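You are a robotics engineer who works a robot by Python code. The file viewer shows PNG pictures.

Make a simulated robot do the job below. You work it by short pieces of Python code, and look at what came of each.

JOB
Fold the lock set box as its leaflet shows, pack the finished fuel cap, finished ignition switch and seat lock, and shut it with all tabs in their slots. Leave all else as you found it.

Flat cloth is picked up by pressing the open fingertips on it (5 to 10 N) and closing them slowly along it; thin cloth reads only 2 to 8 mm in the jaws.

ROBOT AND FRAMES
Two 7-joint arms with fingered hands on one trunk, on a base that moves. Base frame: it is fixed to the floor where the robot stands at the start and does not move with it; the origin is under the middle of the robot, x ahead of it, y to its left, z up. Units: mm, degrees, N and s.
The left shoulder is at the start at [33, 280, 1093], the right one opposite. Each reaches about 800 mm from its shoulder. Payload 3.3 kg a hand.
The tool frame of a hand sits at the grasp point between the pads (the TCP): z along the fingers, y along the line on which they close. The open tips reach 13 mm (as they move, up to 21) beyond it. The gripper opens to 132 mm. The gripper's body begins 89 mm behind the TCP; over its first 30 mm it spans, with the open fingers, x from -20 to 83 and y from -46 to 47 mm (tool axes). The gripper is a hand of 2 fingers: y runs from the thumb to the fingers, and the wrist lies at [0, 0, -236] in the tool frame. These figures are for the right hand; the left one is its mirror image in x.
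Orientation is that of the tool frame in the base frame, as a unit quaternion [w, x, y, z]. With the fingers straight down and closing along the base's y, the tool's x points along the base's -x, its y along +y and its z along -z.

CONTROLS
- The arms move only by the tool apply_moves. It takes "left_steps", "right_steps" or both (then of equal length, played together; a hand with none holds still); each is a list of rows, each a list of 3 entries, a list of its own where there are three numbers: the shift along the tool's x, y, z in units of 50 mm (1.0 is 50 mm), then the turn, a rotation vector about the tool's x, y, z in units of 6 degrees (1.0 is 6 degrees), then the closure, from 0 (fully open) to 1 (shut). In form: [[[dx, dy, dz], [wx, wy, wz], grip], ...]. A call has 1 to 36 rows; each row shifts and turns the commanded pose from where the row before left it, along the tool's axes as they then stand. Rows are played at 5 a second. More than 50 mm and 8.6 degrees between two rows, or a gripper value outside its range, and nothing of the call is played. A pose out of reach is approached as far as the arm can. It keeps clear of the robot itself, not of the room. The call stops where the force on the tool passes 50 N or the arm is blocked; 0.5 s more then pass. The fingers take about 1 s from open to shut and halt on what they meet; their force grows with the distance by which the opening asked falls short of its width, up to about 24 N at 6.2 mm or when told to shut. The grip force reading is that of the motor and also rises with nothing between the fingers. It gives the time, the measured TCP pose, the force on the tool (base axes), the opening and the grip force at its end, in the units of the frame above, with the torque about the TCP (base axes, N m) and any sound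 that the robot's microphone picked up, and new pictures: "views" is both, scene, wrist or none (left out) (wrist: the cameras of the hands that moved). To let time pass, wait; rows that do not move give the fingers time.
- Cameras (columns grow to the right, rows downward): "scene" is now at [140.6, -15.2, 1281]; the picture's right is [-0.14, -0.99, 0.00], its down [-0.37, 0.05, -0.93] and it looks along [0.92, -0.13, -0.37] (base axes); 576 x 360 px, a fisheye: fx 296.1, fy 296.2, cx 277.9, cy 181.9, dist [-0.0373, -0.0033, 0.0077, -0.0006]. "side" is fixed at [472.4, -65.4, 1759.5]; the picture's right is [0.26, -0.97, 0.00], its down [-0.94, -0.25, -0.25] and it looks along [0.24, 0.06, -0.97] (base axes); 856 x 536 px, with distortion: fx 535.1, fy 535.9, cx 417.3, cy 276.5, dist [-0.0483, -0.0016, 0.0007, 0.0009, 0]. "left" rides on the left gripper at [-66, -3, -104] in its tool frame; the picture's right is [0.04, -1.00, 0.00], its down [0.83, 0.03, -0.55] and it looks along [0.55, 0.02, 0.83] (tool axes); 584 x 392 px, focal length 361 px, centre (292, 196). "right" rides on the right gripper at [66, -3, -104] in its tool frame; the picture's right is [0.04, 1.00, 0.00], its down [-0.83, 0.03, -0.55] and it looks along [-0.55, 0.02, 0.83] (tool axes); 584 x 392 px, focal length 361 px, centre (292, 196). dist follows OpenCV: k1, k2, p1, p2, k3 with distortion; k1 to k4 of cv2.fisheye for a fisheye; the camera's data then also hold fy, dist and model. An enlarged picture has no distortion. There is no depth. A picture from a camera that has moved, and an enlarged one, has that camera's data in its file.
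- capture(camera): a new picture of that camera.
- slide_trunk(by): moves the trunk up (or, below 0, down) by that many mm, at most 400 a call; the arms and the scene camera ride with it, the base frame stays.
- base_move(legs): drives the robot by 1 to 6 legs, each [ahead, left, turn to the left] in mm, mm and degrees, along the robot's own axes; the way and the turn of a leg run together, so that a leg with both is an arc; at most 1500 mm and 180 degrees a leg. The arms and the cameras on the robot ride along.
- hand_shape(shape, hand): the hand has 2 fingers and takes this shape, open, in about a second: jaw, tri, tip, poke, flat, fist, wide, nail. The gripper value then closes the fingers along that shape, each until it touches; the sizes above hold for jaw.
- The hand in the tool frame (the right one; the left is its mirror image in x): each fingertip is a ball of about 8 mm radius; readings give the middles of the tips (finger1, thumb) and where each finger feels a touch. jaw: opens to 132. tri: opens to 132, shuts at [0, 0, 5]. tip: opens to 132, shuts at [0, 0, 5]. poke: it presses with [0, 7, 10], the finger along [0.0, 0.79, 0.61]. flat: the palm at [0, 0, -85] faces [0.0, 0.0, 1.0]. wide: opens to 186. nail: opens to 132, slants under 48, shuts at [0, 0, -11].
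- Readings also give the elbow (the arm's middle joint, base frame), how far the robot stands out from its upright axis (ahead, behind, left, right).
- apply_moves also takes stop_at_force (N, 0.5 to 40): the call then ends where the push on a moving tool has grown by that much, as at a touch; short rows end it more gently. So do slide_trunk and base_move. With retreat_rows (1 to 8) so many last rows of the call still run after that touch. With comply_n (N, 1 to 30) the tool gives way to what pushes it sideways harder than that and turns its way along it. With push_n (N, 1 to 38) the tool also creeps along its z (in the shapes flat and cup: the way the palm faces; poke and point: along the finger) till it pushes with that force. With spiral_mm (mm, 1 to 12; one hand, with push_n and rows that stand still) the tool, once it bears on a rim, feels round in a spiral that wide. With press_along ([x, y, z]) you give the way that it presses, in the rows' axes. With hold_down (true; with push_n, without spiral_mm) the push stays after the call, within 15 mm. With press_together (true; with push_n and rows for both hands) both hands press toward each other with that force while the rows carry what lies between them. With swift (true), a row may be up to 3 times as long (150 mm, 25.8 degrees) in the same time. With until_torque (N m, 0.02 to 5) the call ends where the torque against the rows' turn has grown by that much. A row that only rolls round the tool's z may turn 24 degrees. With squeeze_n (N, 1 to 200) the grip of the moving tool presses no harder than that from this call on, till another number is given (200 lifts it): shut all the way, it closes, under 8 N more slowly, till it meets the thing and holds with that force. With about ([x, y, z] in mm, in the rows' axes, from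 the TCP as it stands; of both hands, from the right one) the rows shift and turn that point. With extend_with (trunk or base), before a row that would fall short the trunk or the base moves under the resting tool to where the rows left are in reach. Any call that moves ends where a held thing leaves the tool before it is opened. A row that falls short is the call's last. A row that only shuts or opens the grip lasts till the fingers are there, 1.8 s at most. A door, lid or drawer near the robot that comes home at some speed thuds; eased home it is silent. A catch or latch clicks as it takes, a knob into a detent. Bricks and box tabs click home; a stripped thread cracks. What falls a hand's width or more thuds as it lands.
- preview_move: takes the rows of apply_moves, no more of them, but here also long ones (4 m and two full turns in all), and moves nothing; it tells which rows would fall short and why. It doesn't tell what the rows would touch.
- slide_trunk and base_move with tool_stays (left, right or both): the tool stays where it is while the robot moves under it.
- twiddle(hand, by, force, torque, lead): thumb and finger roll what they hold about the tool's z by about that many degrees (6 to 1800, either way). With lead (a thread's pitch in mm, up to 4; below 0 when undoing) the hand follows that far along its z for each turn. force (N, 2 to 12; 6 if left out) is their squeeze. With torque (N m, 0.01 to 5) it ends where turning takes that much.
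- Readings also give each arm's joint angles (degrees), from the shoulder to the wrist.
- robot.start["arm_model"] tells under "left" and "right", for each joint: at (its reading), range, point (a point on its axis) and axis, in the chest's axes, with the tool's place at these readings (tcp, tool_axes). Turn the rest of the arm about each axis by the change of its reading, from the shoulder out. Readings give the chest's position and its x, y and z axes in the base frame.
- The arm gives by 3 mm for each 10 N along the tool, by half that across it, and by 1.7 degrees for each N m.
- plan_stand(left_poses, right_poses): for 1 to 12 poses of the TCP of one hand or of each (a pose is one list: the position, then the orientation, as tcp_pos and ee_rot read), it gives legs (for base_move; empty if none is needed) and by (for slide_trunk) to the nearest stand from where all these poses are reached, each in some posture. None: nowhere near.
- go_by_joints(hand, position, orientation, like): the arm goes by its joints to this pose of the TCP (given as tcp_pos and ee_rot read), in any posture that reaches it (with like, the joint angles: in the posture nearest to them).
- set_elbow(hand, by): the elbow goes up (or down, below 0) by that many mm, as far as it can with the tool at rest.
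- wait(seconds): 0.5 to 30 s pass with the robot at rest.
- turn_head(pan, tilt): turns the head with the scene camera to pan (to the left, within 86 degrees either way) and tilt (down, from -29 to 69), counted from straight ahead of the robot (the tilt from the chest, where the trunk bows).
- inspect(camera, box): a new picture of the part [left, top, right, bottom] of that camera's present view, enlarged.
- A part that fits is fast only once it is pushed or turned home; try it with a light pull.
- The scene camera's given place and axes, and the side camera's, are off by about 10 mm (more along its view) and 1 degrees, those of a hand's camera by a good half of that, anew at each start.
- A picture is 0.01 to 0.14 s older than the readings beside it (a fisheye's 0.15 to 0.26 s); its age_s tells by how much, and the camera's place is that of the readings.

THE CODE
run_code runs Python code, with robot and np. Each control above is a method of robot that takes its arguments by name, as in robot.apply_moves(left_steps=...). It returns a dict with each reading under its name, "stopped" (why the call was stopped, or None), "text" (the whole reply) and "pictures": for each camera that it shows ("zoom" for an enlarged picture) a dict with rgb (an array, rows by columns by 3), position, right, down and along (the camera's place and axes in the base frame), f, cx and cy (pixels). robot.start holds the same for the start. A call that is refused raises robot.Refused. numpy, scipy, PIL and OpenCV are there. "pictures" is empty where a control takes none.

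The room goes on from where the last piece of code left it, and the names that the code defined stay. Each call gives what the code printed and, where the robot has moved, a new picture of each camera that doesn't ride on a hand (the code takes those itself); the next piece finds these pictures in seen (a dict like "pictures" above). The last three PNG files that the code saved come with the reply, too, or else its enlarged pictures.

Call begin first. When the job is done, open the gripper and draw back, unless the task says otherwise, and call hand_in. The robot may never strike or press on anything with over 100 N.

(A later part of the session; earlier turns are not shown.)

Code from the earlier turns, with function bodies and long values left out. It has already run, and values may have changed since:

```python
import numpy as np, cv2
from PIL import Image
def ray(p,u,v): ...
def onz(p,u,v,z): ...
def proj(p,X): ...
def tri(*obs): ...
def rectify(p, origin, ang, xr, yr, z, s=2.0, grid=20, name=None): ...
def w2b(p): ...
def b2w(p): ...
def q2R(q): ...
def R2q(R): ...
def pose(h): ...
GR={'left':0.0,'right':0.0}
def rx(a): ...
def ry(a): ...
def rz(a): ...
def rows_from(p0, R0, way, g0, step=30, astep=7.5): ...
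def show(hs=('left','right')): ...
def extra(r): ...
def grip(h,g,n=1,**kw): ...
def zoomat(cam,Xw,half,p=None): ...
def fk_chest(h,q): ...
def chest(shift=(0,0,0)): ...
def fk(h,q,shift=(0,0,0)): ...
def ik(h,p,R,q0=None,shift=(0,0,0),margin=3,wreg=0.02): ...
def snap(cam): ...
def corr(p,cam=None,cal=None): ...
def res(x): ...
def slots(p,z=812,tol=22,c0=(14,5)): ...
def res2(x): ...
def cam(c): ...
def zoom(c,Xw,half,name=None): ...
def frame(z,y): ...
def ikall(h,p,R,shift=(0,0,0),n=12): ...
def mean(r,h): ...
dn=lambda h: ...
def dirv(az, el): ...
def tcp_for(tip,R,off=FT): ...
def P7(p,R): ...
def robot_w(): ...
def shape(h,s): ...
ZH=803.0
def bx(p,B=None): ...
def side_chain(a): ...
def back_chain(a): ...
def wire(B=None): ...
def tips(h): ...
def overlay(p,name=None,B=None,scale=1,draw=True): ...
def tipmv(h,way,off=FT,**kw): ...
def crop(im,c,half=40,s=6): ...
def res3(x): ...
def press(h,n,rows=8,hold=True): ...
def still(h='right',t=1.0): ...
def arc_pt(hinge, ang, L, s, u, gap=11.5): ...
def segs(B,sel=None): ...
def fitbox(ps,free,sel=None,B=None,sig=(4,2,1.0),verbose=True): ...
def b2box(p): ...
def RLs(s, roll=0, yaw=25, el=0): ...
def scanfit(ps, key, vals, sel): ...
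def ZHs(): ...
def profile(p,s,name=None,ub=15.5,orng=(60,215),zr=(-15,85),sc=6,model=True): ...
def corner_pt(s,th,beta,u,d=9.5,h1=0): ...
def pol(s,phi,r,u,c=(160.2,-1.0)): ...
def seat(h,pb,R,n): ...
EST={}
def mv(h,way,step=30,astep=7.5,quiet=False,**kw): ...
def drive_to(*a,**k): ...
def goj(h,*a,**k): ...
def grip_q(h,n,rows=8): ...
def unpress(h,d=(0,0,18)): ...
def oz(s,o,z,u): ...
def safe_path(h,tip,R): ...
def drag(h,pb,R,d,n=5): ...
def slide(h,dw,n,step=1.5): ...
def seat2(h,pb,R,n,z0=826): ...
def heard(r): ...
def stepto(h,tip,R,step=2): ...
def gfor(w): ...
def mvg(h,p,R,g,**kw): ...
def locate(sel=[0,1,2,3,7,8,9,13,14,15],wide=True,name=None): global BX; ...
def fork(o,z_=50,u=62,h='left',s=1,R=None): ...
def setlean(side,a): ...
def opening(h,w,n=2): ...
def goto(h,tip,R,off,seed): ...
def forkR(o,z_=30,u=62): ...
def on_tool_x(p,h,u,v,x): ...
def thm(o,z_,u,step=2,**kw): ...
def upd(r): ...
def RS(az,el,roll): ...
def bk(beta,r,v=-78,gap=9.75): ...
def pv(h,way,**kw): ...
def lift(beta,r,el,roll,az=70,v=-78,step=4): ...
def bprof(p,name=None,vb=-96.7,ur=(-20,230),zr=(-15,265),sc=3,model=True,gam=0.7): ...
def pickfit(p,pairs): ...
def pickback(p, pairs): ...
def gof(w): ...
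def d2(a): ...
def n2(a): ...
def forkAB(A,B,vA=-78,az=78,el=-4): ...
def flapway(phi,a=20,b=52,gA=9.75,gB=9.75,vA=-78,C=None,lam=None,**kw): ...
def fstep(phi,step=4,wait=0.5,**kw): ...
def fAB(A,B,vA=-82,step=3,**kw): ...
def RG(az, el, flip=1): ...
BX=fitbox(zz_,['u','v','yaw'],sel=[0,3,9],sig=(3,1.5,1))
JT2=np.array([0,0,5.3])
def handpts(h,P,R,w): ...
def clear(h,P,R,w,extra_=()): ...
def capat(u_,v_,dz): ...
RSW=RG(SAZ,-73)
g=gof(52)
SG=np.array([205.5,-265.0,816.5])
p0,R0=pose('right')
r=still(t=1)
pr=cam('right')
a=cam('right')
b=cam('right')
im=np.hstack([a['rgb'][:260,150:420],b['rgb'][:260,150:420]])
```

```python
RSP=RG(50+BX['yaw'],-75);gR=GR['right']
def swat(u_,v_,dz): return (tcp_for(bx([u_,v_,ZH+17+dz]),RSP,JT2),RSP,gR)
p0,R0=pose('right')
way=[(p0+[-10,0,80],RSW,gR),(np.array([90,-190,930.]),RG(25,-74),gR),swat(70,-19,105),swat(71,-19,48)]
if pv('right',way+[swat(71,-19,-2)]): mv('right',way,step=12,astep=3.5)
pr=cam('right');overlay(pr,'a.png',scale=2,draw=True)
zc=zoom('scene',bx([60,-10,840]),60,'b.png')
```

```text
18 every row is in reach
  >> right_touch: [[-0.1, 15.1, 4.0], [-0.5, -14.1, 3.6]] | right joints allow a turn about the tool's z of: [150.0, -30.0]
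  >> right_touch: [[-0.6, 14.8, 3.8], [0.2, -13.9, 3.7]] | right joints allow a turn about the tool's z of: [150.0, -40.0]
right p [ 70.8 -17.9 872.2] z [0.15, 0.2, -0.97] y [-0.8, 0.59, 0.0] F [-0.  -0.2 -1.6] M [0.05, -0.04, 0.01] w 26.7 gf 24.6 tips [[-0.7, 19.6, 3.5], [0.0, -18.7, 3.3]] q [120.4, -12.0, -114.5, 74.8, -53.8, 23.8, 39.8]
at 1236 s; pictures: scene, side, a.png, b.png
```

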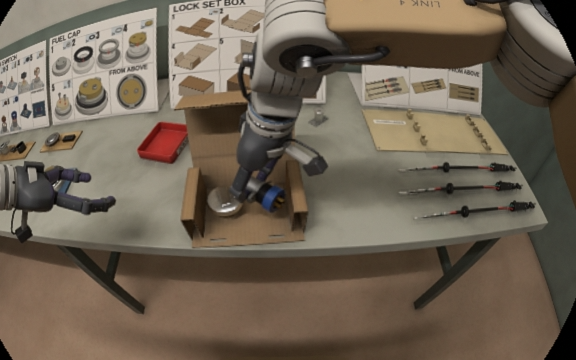

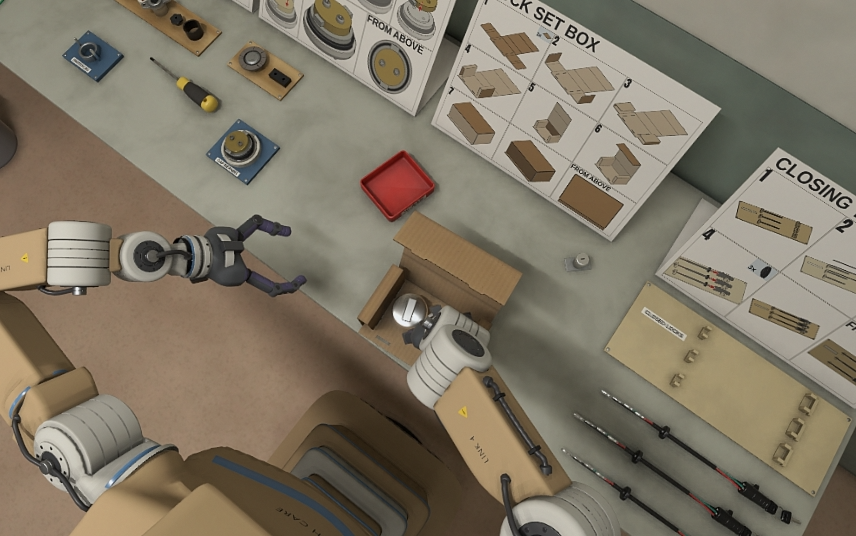

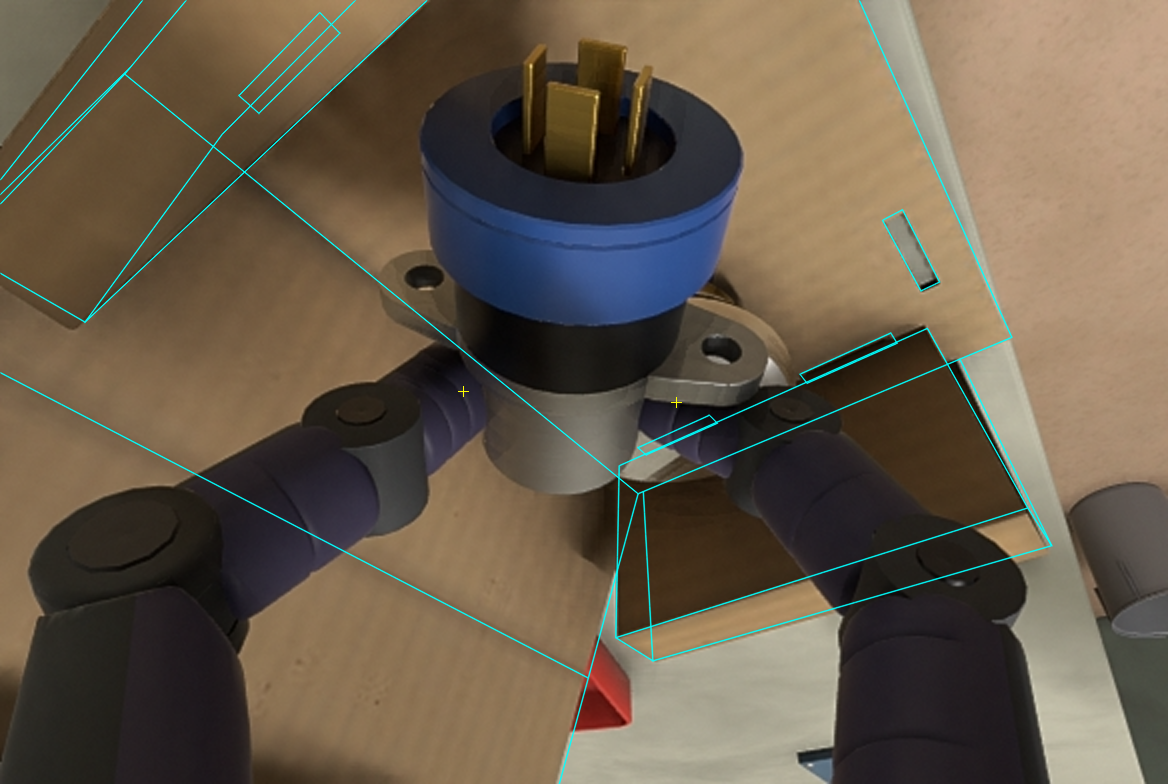

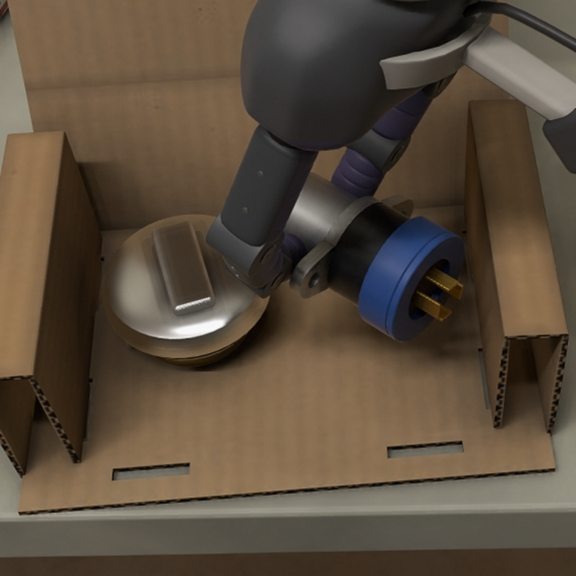

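```python
mv('right',[swat(71,-19,16)],step=4,stop_at_force=2.5,quiet=True)
for dz in (12,9,6,4,2,0,-2,-4):
    mv('right',[swat(71,-19,dz)],step=2,quiet=True)
    r=upd(robot.wait(seconds=0.5));f=mean(r,'right');print(dz,[b2box(t)-[0,0,ZH] for t in tips('right')],f)
    if f[2]>1.8: break
pr=cam('right');overlay(pr,'a.png',scale=2,draw=False)
zc=zoom('scene',bx([60,-10,830]),60,'b.png')
```

```text
12 [array([55.6, -6.3, 28. ]), array([ 83.9, -31.4,  29.6])] [-0.2 -0.3 -2.1]
9 [array([56.1, -7.1, 25.9]), array([ 84.7, -32. ,  27.3])] [-0.1 -0.2 -1.9]
6 [array([57.5, -6.2, 24.3]), array([ 86.1, -31.1,  25.7])] [-0.1 -0.6 -2.3]
4 [array([56.6, -7.3, 23.2]), array([ 85.3, -32.2,  24.6])] [-0.   0.3 -1.6]
2 [array([56.4, -7.2, 21.4]), array([ 85. , -32. ,  22.8])] [ 0.6  0.7 -1. ]
0 [array([56.1, -5.5, 17.5]), array([ 84.7, -30.5,  18.9])] [0.5 0.9 1.1]
-2 [array([56.1, -6.7, 16.3]), array([ 84.6, -31.7,  17.7])] [0.8 1.7 3.3]
at 1247 s; pictures: scene, side, a.png, b.png
```

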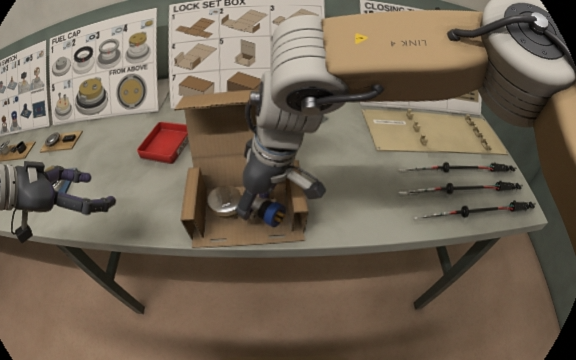

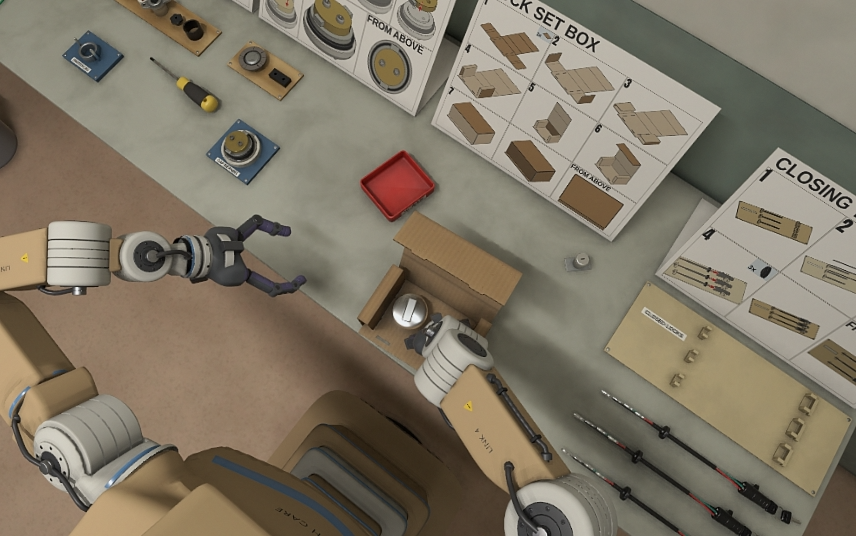

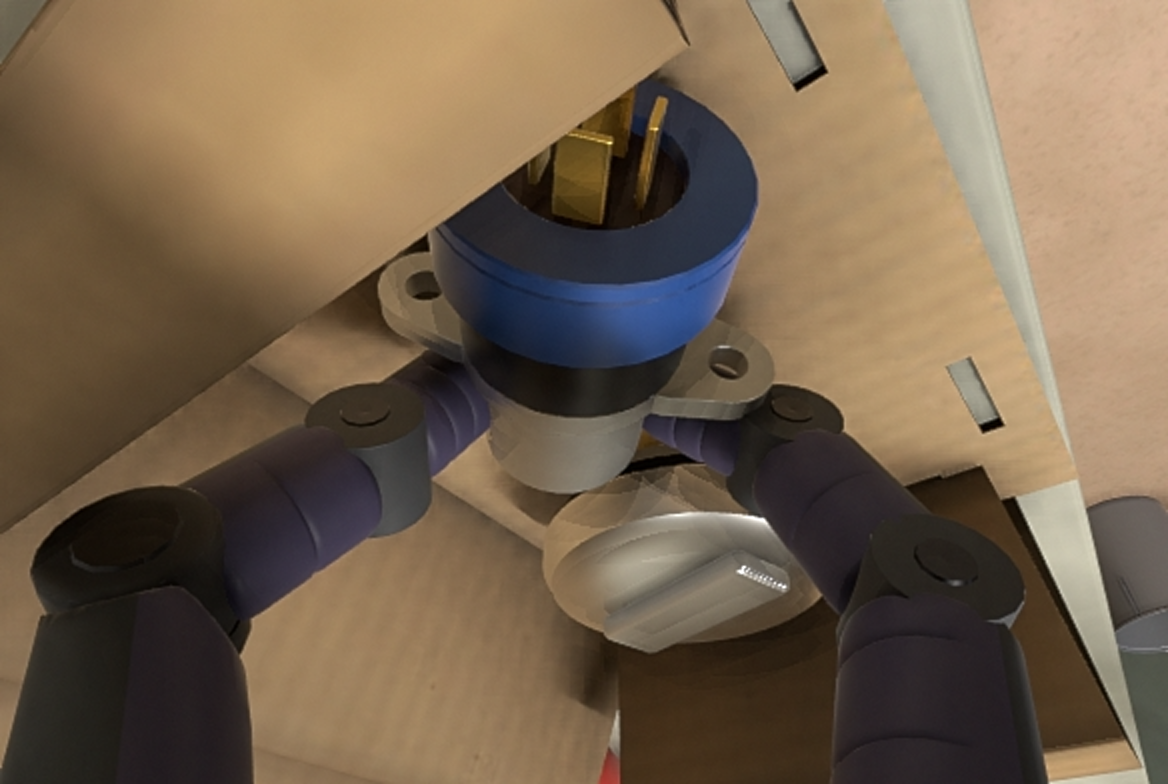

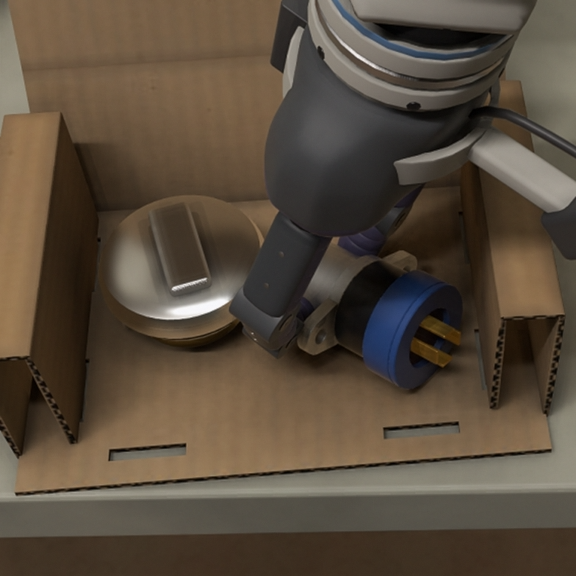

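```python
opening('right',40,3);still(t=0.5)
gR=GR['right'];EST.pop('right',None)
mv('right',[swat(71.5,-18.5,12),swat(72,-18,45)],step=4,stop_at_force=3,quiet=True)
LK=np.array([334.5,-162.0,820.0])
RLK=RG(22,-48)
way=[swat(60,-25,110),(np.array([110,-230,935.]),RG(30,-62),gR)]
if pv('right',way): mv('right',way,step=20)
zz_=zoom('side',[70,0,800],80,'a.png')
z2=zoom('side',[335,-163,815],45,'b.png')
for sh in ((0,0,0),(30,0,0),(0,40,0),(30,40,0)):
    out=[]
    for el in (-40,-48,-55):
        a=ikall('right',tcp_for(LK,RG(22,el),JT2),RG(22,el),shift=sh,n=5);out.append((round(a[0][0]),np.round(a[0][1]).astype(int).tolist()) if a else None)
    print(sh,out)
```

```text
open 39.3 0.1 [array([49.6, -0.1, 17.9]), array([ 92.7, -36.1,  18.1])] [] []
    left meanF [-0.37, -0.34, 0.07] tip [ -2.2 194.  926.1] 
    right meanF [-0.06, 0.17, 0.49] tip [ 48.6  -3.1 820.9] 
10 every row is in reach
  >> right joints allow a turn about the tool's z of: [130.0, -230.0]
right p [ 109.4 -231.9  933.6] z [0.41, 0.24, -0.88] y [-0.5, 0.86, -0.0] F [-0.6 -0.4  1.1] M [0.02, -0.02, 0.0] w 39.4 gf 0.2 tips [[-0.7, 28.7, 5.4], [-0.7, -27.5, 5.0]] q [127.9, 31.6, -112.4, 110.3, -57.2, 4.7, 50.2]
(0, 0, 0) [(29, [71, 6, -52, 46, -36, -32, -28]), (19, [93, -4, -113, 27, -37, 8, 21]), None]
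(30, 0, 0) [(38, [83, 15, -88, 63, -35, -24, 9]), (31, [90, 8, -93, 49, -44, -13, 14]), (20, [78, -3, -36, 27, -49, -45, -36])]
(0, 40, 0) [(36, [72, 13, -56, 49, -38, -28, -24]), (28, [90, 5, -98, 33, -41, 0, 8]), (16, [77, -7, -7, 18, -22, -55, -81])]
(30, 40, 0) [(44, [79, 21, -79, 66, -37, -24, 1]), (32, [73, 12, -50, 51, -52, -36, -19]), (27, [91, 4, -86, 33, -54, -7, 2])]
at 1256 s; pictures: scene, side, a.png, b.png
```

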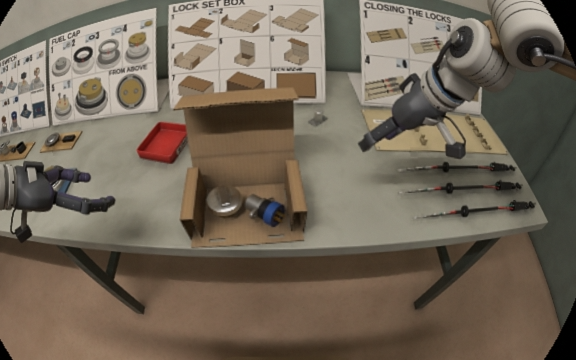

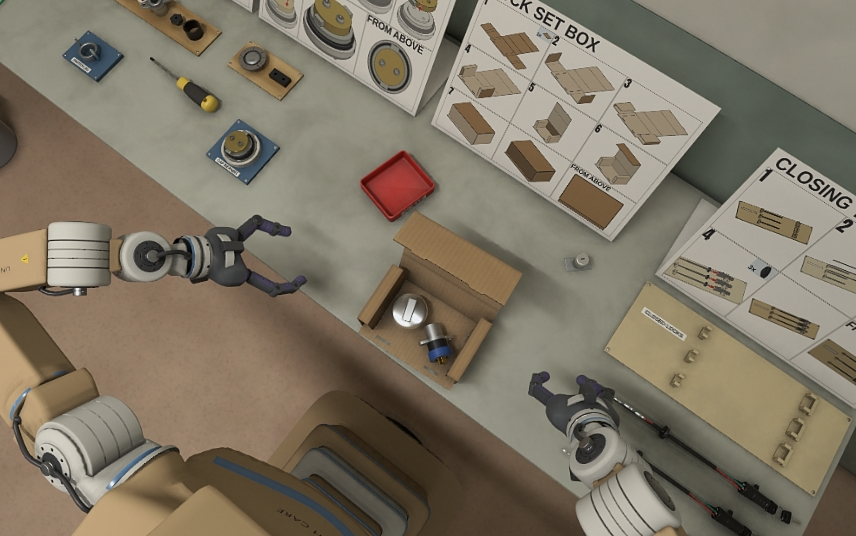

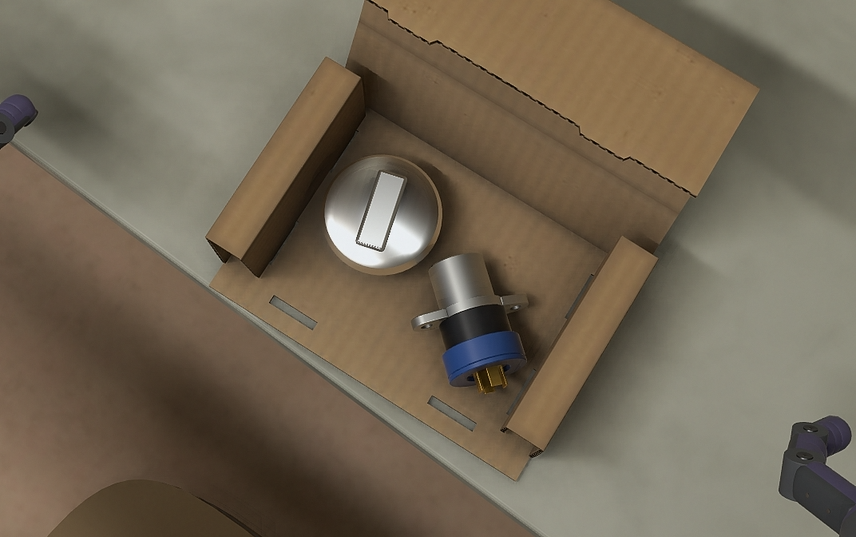

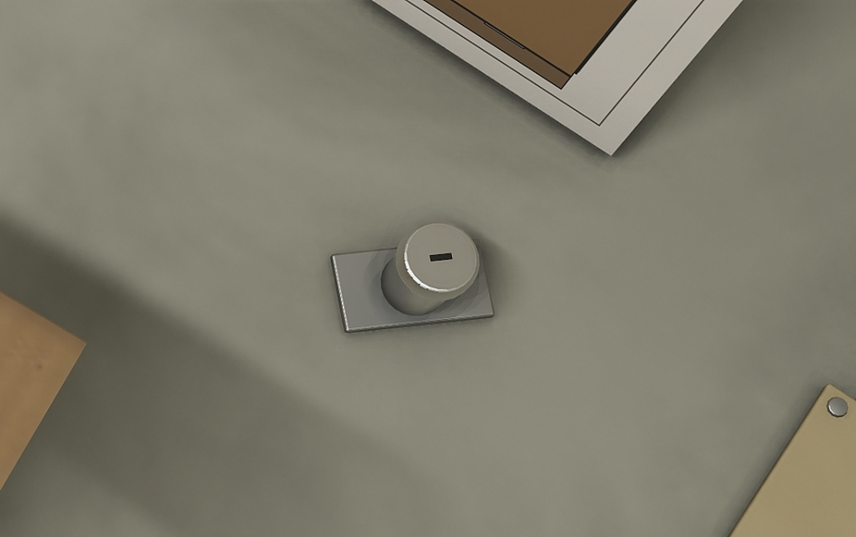

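```python
drive_to(-340,-64)
RLK=RG(48,-43);g=gof(48)
way=[(tcp_for(LK+[-45,-50,90],RLK,JT2),RLK,g),(tcp_for(LK+[-18,-20,35],RLK,JT2),RLK,g)]
if pv('right',way+[(tcp_for(LK,RLK,JT2),RLK,g)]): mv('right',way,step=20)
still(t=1)
pr=cam('right');overlay(pr,'a.png',scale=2,draw=False)
z2=zoom('side',[335,-163,815],45,'b.png')
```

```text
robot [-336.3  -65.6   -0.9]
10 every row is in reach
  >> right joints allow a turn about the tool's z of: [290.0, -200.0]
right p [ 314.  -184.5  858.5] z [0.48, 0.54, -0.69] y [-0.75, 0.67, 0.0] F [-0.1  0.6 -0.2] M [0.02, 0.01, 0.04] w 47.9 gf 0.1 tips [[-0.6, 31.7, 5.6], [0.1, -31.9, 5.3]] q [100.7, 20.0, -116.0, 59.7, -23.5, 17.7, 7.7]
    left meanF [0.03, -0.07, -0.16] tip [ 28.7 194.8 925.6] 
    right meanF [-0.33, -0.06, -0.03] tip [ 293.1 -159.9  855.5]
at 1261 s; pictures: scene, side, a.png, b.png
```

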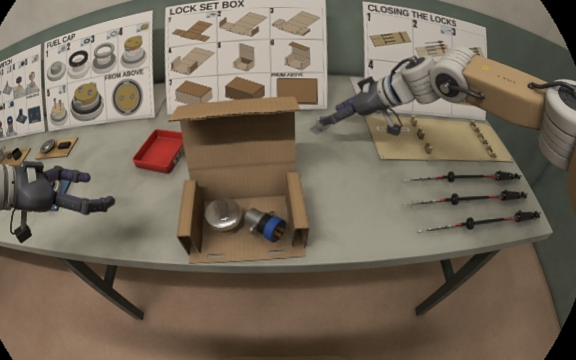

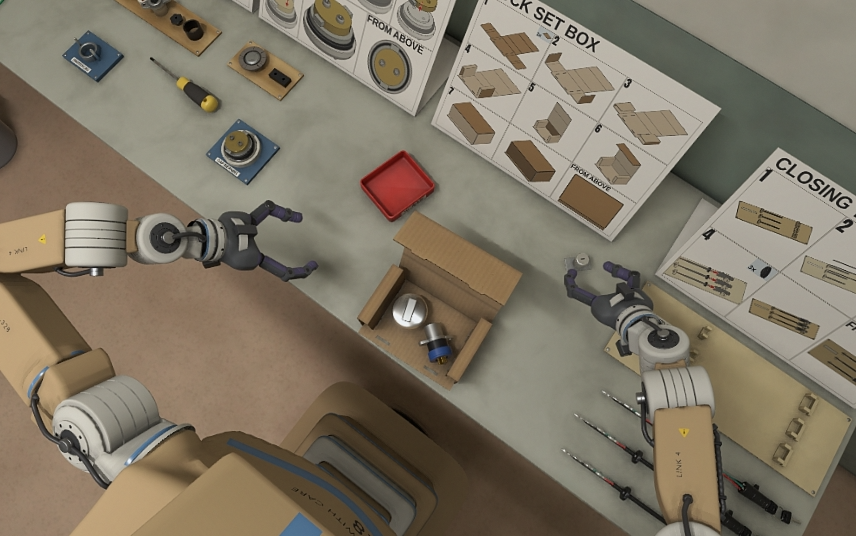

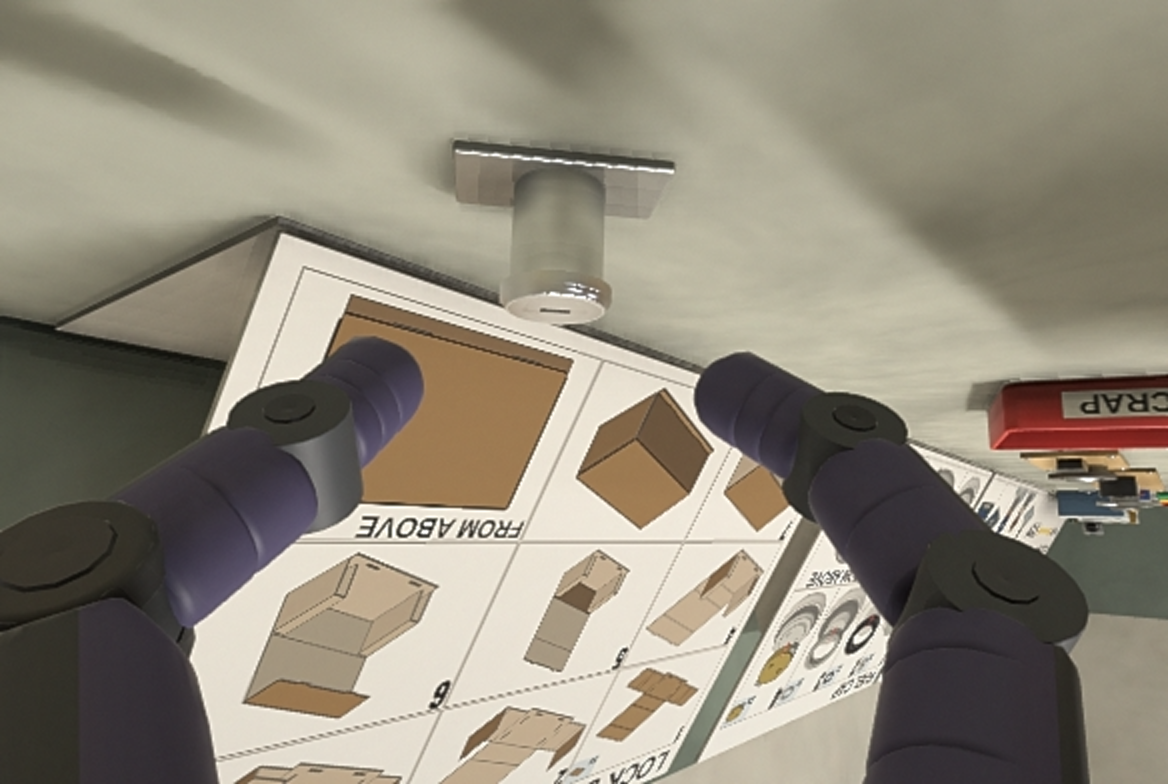

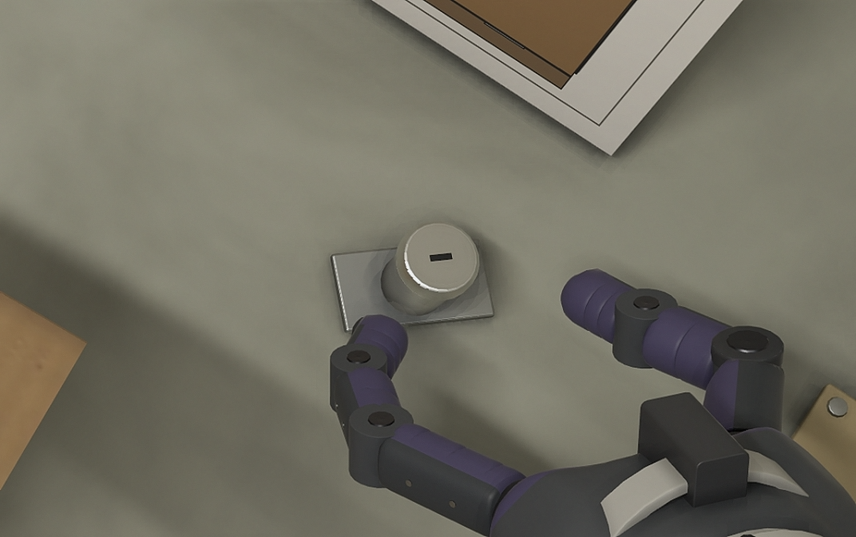

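```python
T=tips('right');o=(b2w(onz(z2,382,343,T[0][2]))-T[0]+b2w(onz(z2,590,297,T[1][2]))-T[1])/2;print('side minus fk',o, b2w(tri((z2,442,257),(pr,277.5,154))[0]))
LK2=LK-o*0.7;LK2[2]=819.5;print(LK2)
mv('right',[(tcp_for(LK2+[-8,-9,8],RLK,JT2),RLK,g),(tcp_for(LK2,RLK,JT2),RLK,g)],step=4,stop_at_force=3)
print(tips('right'))
z2=zoom('side',[335,-163,815],45,'b.png')
pr=cam('right');overlay(pr,'a.png',scale=2,draw=False)
```

```text
side minus fk [-0.4  0.4  0. ] [ 335.3 -162.1  831.1]
[ 334.8 -162.3  819.5]
  >> right joints allow a turn about the tool's z of: [250.0, -200.0]
right p [ 334.8 -164.8  821.9] z [0.5, 0.55, -0.68] y [-0.74, 0.67, -0.0] F [-0.4 -1.1  0.2] M [-0.04, -0.04, -0.04] w 47.9 gf 0.0 tips [[-0.6, 31.7, 5.6], [0.1, -31.9, 5.3]] q [93.8, 12.0, -116.5, 45.4, -20.0, 20.8, 5.9]
[array([ 314.3, -140.2,  818.4]), array([ 361.1, -183.3,  818.4])]
at 1264 s; pictures: scene, side, b.png, a.png
```

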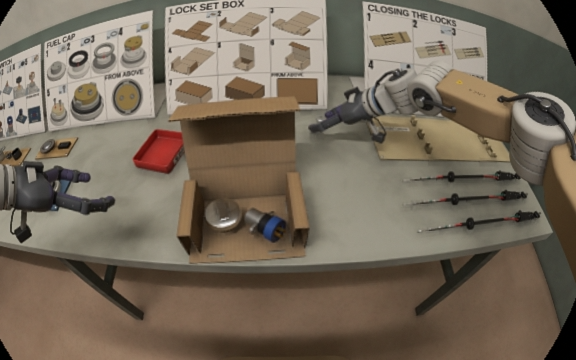

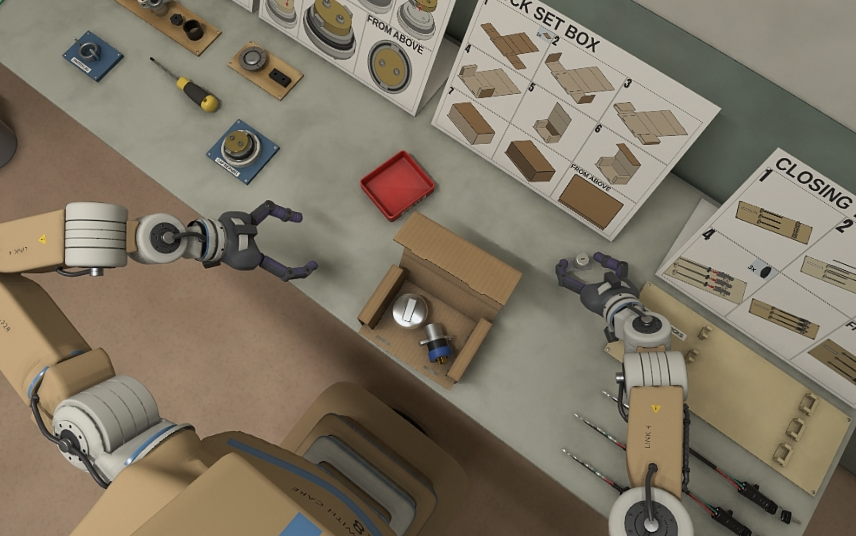

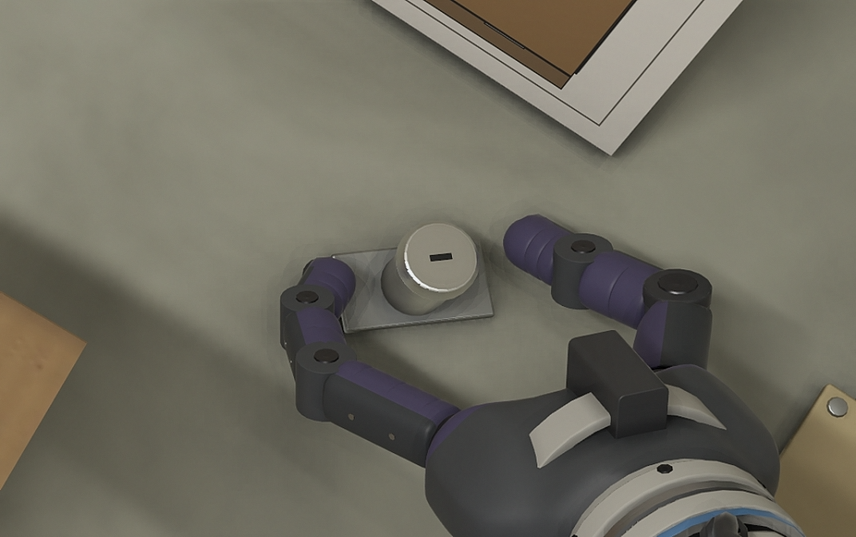

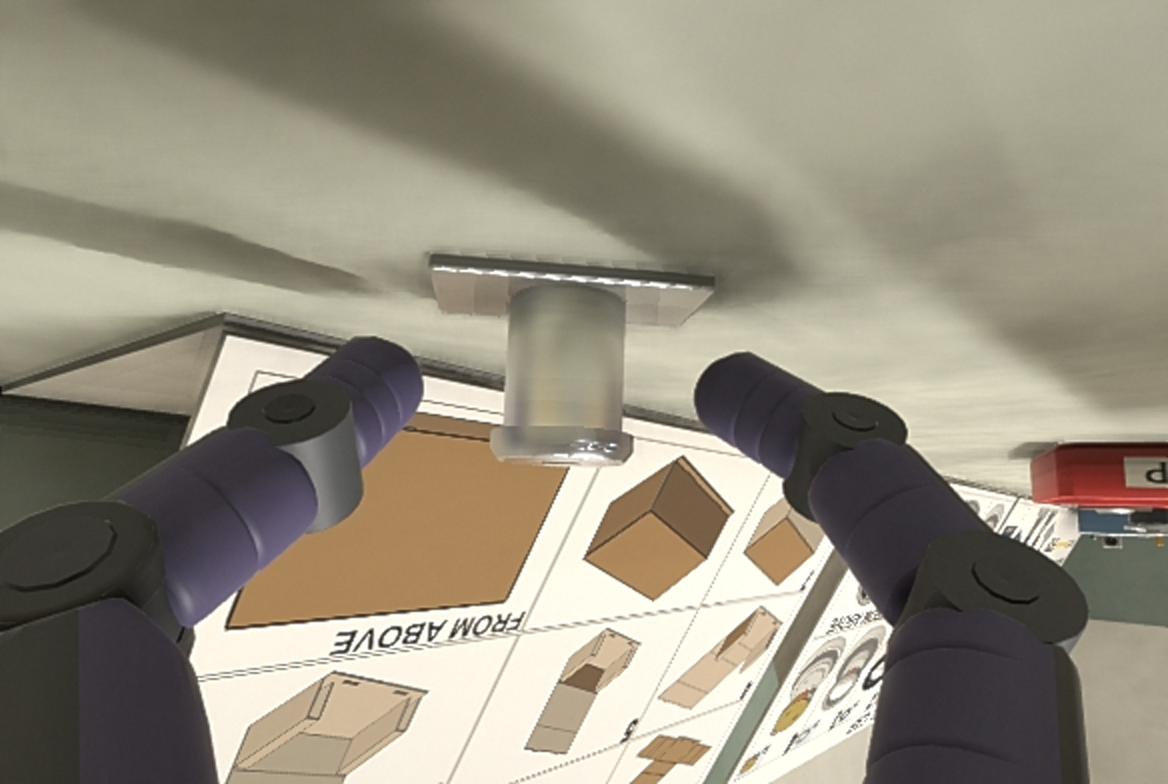

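```python
p0,R0=pose('right');EST['right']=(p0,R0)
mv('right',[(p0+[-2.3,-0.2,0.3],RLK,g)],quiet=True)
grip('right',0.93,3,squeeze_n=12)
r=still(t=0.6)
p0,R0=pose('right');EST.pop('right',None)
mv('right',(p0+[0,0,25],RLK,GR['right']),step=5)
r=still(t=1);print(r.get('right_touch'))
pr=cam('right');overlay(pr,'a.png',scale=2,draw=False)
for rb in ((-420,40),(-450,60),(-450,100),(-420,100)):
    sh=(rb[0]+336,rb[1]+65.6,0);out=[]
    for az in (6,10,16):
        R_=RG(az,-43);a=ikall('right',tcp_for(bx([31.5,30,ZH+19]),R_,JT2),R_,shift=sh,n=5);out.append((round(a[0][0]),np.round(a[0][1]).astype(int).tolist()) if a else None)
    print(rb,out)
```

```text
>> right_touch: [[-0.9, 11.2, 4.6], [0.0, -10.6, 3.6]] | right joints allow a turn about the tool's z of: [250.0, -200.0]
right p [ 333.3 -165.   822.8] z [0.49, 0.54, -0.68] y [-0.74, 0.67, 0.0] F [-0.7 -1.1 -0.4] M [0.03, -0.01, -0.01] w 16.2 gf 11.4 tips [[-0.3, 15.9, 5.2], [0.4, -16.1, 4.8]] q [94.2, 12.4, -116.4, 46.4, -20.5, 20.6, 6.1]
    left meanF [-0.04, -0.17, -0.1] tip [ 28.8 194.9 925.7] 
    right meanF [0.17, 0.47, -0.28] tip [ 324.2 -151.4  819.6] [[0.8, 11.4, 5.3], [0.6, -9.8, 4.5]]
  >> right_touch: [[0.6, 11.2, 5.5], [-0.2, -10.0, 3.3]] | right joints allow a turn about the tool's z of: [310.0, -200.0]
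right p [ 332.1 -164.8  848.6] z [0.48, 0.55, -0.68] y [-0.75, 0.66, 0.0] F [-0.5 -0.3 -0.6] M [-0.04, -0.0, -0.01] w 16.2 gf 11.8 tips [[-0.3, 15.9, 5.2], [0.4, -16.1, 4.8]] q [97.3, 12.9, -115.8, 47.7, -22.9, 21.8, 6.5]
    left meanF [0.15, -0.23, 0.31] tip [ 28.8 194.9 925.7] 
    right meanF [0.0, 0.11, -0.62] tip [ 322.8 -151.2  845.1] [[-0.1, 10.7, 4.9], [0.1, -9.2, 4.3]]
[[-0.1, 10.7, 4.9], [0.1, -9.2, 4.3]]
(-420, 40) [(14, [49, 6, -72, 112, 8, -101, -30]), (17, [42, 5, -62, 113, -7, -98, -28]), (21, [33, 2, -47, 115, -29, -94, -28])]
(-450, 60) [(18, [41, 4, -53, 109, -22, -97, -20]), (21, [47, 8, -71, 110, 32, -94, -58]), (23, [32, 0, -37, 112, -37, -90, -30])]
(-450, 100) [(19, [36, 8, -48, 115, -17, -96, -30]), (22, [34, 10, -49, 117, -3, -93, -45]), (26, [29, 8, -44, 118, 9, -89, -68])]
(-420, 100) [(15, [37, 12, -55, 121, -10, -100, -29]), (18, [33, 12, -51, 123, -8, -97, -37]), (20, [24, 7, -38, 124, -16, -93, -49])]
at 1269 s; pictures: scene, side, a.png
```

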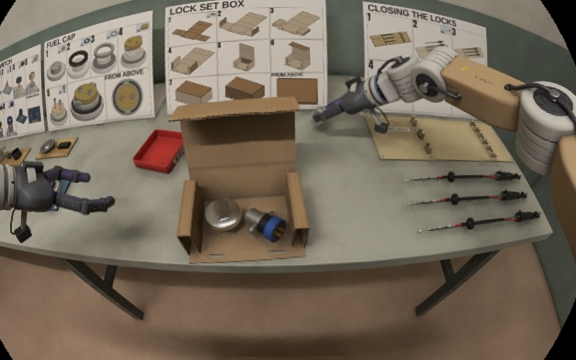

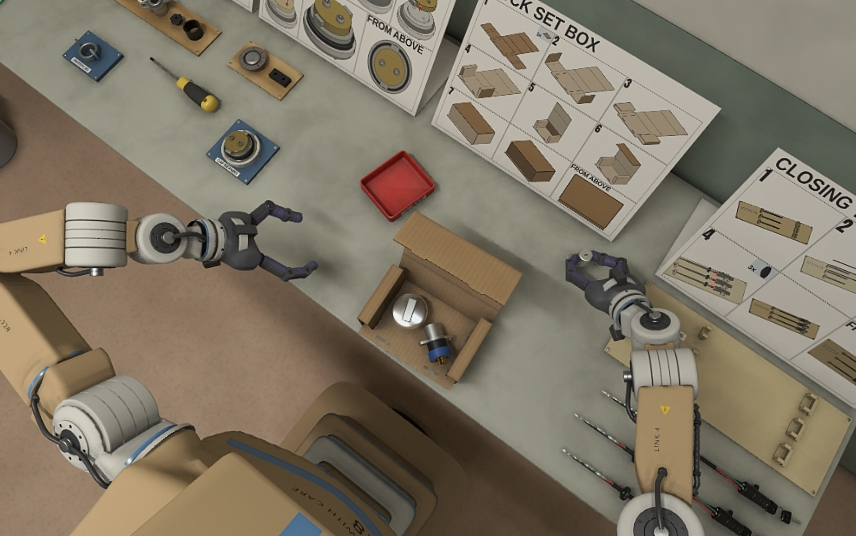

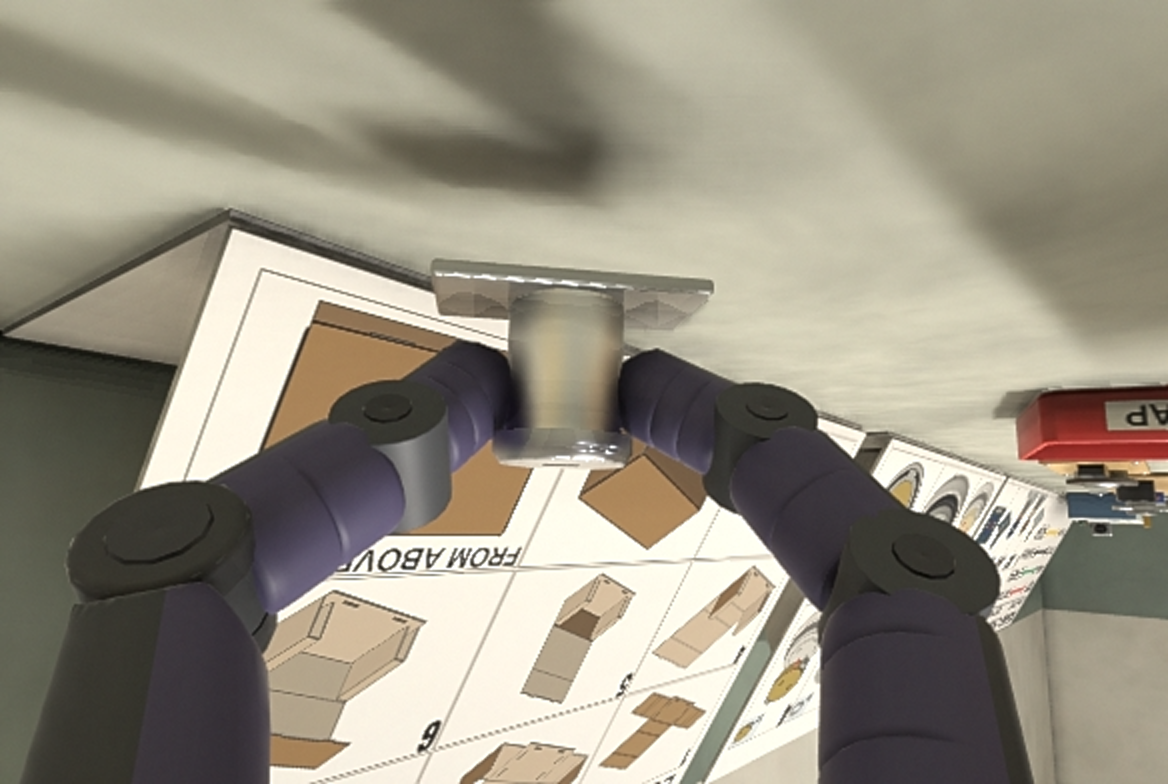

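```python
gR=GR['right'];p0,R0=pose('right')
mv('right',[(p0+[-20,-20,95],RLK,gR)],step=15,quiet=True)
drive_to(-490,-65)
p0,R0=pose('right');print(p0)
way=[(np.array([60,-180,935.]),RG(30,-43),gR),(np.array([0,-130,930.]),RG(16,-43),gR)]
if pv('right',way): 
    mv('right',way,step=15,astep=4)
    drive_to(-490,60)
RLP=RG(14,-43)
def lkat(u_,v_,dz): return (tcp_for(bx([u_,v_,ZH+19.5+dz]),RLP,JT2),RLP,gR)
print(clear('right',*lkat(31.5,30,0)[:2],30))
pv('right',[lkat(0,30,60),lkat(15,30,12),lkat(31.5,30,6),lkat(31.5,30,-2)]);show()
```

```text
>> right_touch: [[0.0, 10.7, 5.7], [0.0, -10.1, 3.6]]
robot [-489.7  -63.6   -0.5]
[ 161.  -181.9  941.3]
7 every row is in reach
  >> right_touch: [[0.5, 11.1, 4.5], [0.0, -9.7, 4.4]] | right joints allow a turn about the tool's z of: [90.0, -270.0]
right p [  -0.5 -129.4  931.4] z [0.7, 0.2, -0.68] y [-0.28, 0.96, -0.0] F [-0.6 -0.2 -0.9] M [0.03, -0.01, 0.0] w 16.2 gf 11.6 tips [[-0.3, 15.9, 5.2], [0.2, -16.1, 3.6]] q [122.3, 11.1, -107.2, 116.8, -66.0, -27.1, 88.5]
  >> right_touch: [[1.2, 10.4, 5.0], [-0.3, -10.4, 3.6]]
robot [-486.    55.5   -0.4]
{'Lwall': 3.4, 'Rwall': 40.5, 'back': 85.9, 'lid': 114.2, 'flap': 161.9, 'floor': 10.5}
6 every row is in reach
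left p [-100.9  358.6  929.8] z [0.58, -0.4, -0.71] y [-0.57, -0.82, 0.0] F [-1.  -0.6  0.7] M [-0.0, 0.01, 0.03] w 70.4 gf 0.1 tips [[0.0, 42.6, 4.6], [-0.4, -44.1, 4.4]] q [128.8, 87.4, -106.9, 142.5, -58.1, -2.4, 24.5]
right p [ -0.4  -4.1 931.7] z [0.7, 0.2, -0.68] y [-0.28, 0.96, -0.0] F [-0.5 -0.2 -0.6] M [-0.02, -0.02, 0.0] w 16.2 gf 12.3 tips [[-0.3, 15.9, 5.2], [0.2, -16.1, 3.6]] q [122.3, 11.0, -107.2, 116.7, -66.1, -27.0, 88.4]
at 1278 s; pictures: scene, side
```

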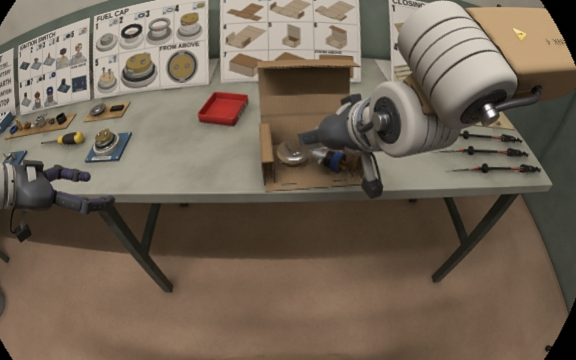

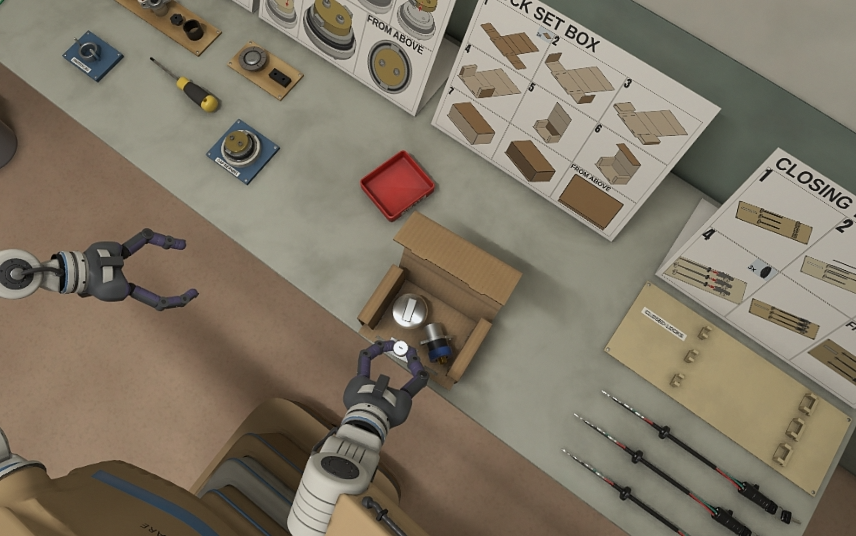

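```python
mv('right',[lkat(0,28,60),lkat(12,28,14)],step=12,quiet=True,stop_at_force=3)
mv('right',[lkat(28,28,6)],step=3,stop_at_force=2.5)
print([b2box(t)-[0,0,ZH] for t in tips('right')])
zz_=zoom('side',bx([40,20,810]),45,'a.png')
pr=cam('right');overlay(pr,'b.png',scale=2,draw=True)
```

```text
>> right_touch: [[0.1, 11.6, 5.6], [0.0, -9.5, 4.3]] | right joints allow a turn about the tool's z of: [110.0, -120.0]
right p [ 21.6  23.3 832.8] z [0.71, 0.18, -0.68] y [-0.24, 0.97, 0.0] F [ 0.1 -0.2 -0.8] M [0.0, 0.0, -0.01] w 16.2 gf 11.7 tips [[-0.3, 15.9, 5.2], [0.2, -16.1, 3.6]] q [108.8, 1.8, -116.0, 104.0, -58.1, -38.6, 85.1]
[array([25.6, 44.5, 26.5]), array([29.8, 12.7, 27.2])]
at 1284 s; pictures: scene, side, a.png, b.png
```

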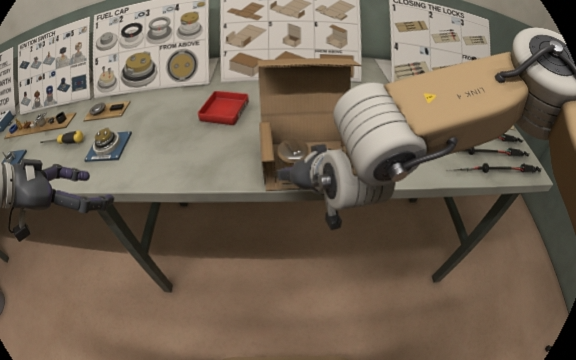

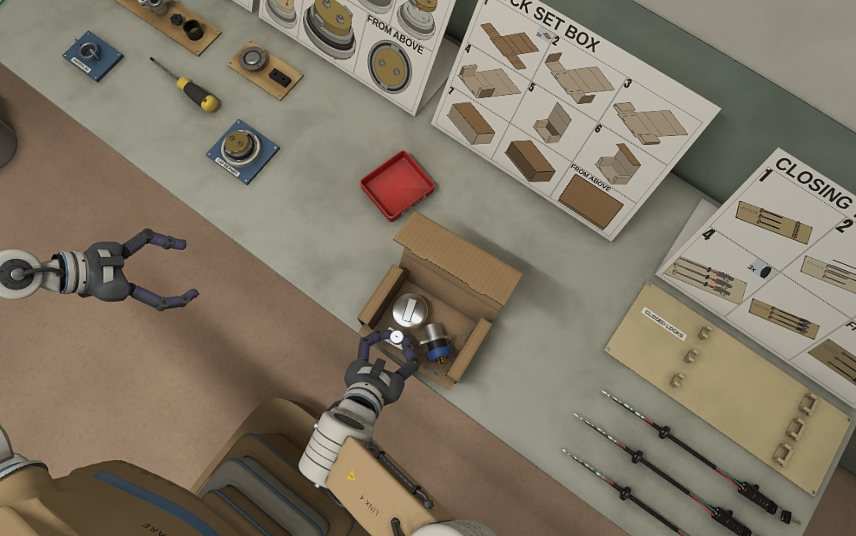

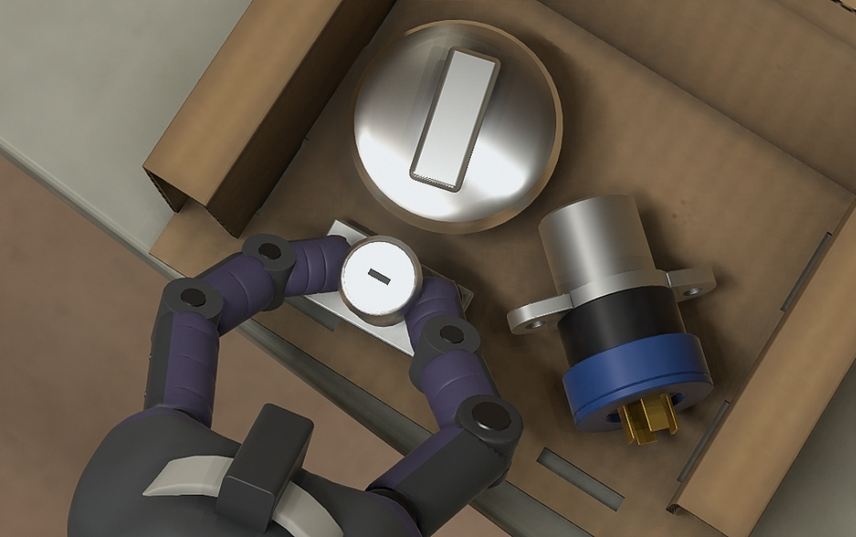

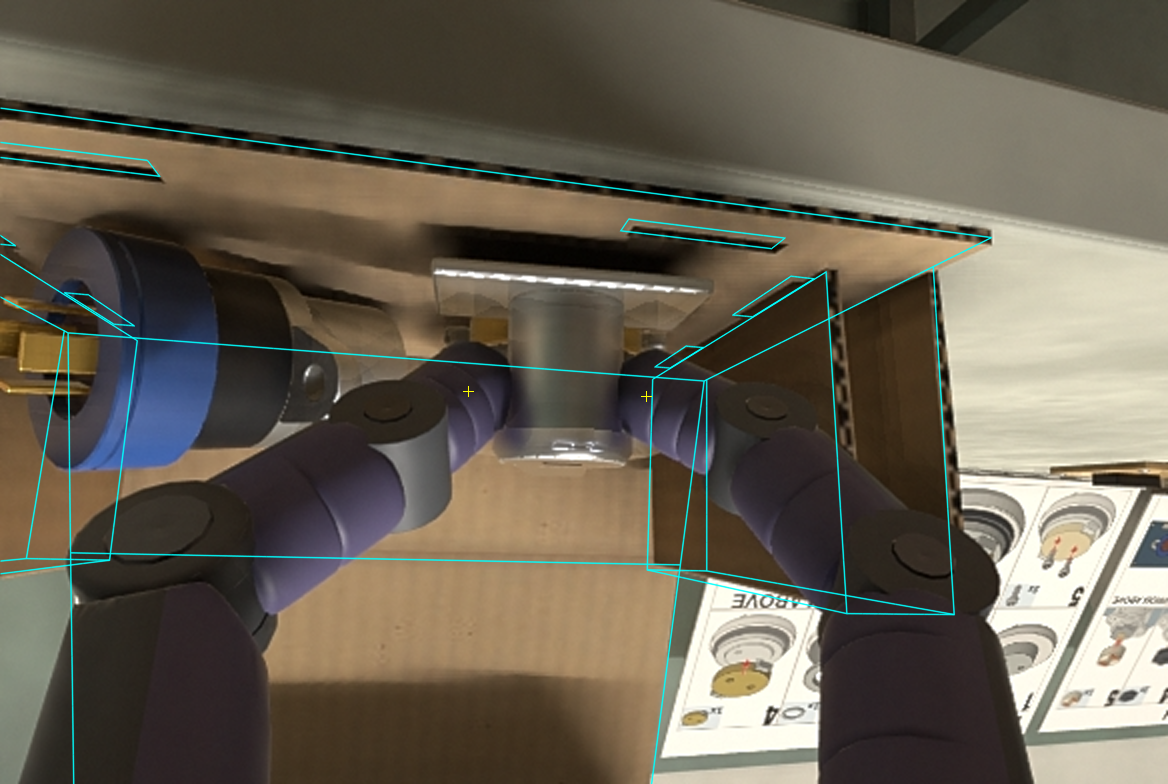

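```python
for px in ((306,299),(413,357),(333,221),(473,295)): print(b2box(b2w(onz(zz_,*px,813))))
print('head',b2box(b2w(onz(zz_,379,277,842))))
mv('right',[lkat(33.5,26,5)],step=2,quiet=True)
for dz in (2,0,-2,-4):
    mv('right',[lkat(33.5,26,dz)],step=2,quiet=True)
    r=upd(robot.wait(seconds=0.5));f=mean(r,'right');print(dz,[b2box(t)-[0,0,ZH] for t in tips('right')],f)
    if f[2]>0.5: break
zz_=zoom('side',bx([40,20,810]),45,'a.png')
```

```text
[ 12.4  47.  813. ]
[ 14.9  10.8 813. ]
[ 36.4  52.9 813. ]
[ 39.9   5.6 813. ]
head [ 26.5  29.  842. ]
2 [array([28.7, 43.8, 21.4]), array([34. , 12.3, 22.3])] [-0.1  0.2 -0.7]
0 [array([29.3, 41.7, 19.4]), array([34.5, 10.1, 20.3])] [ 0.1  0.3 -1.1]
-2 [array([27.7, 44.2, 18.3]), array([32.9, 12.6, 19.1])] [0.2 0.2 3.1]
at 1288 s; pictures: scene, side, a.png
```

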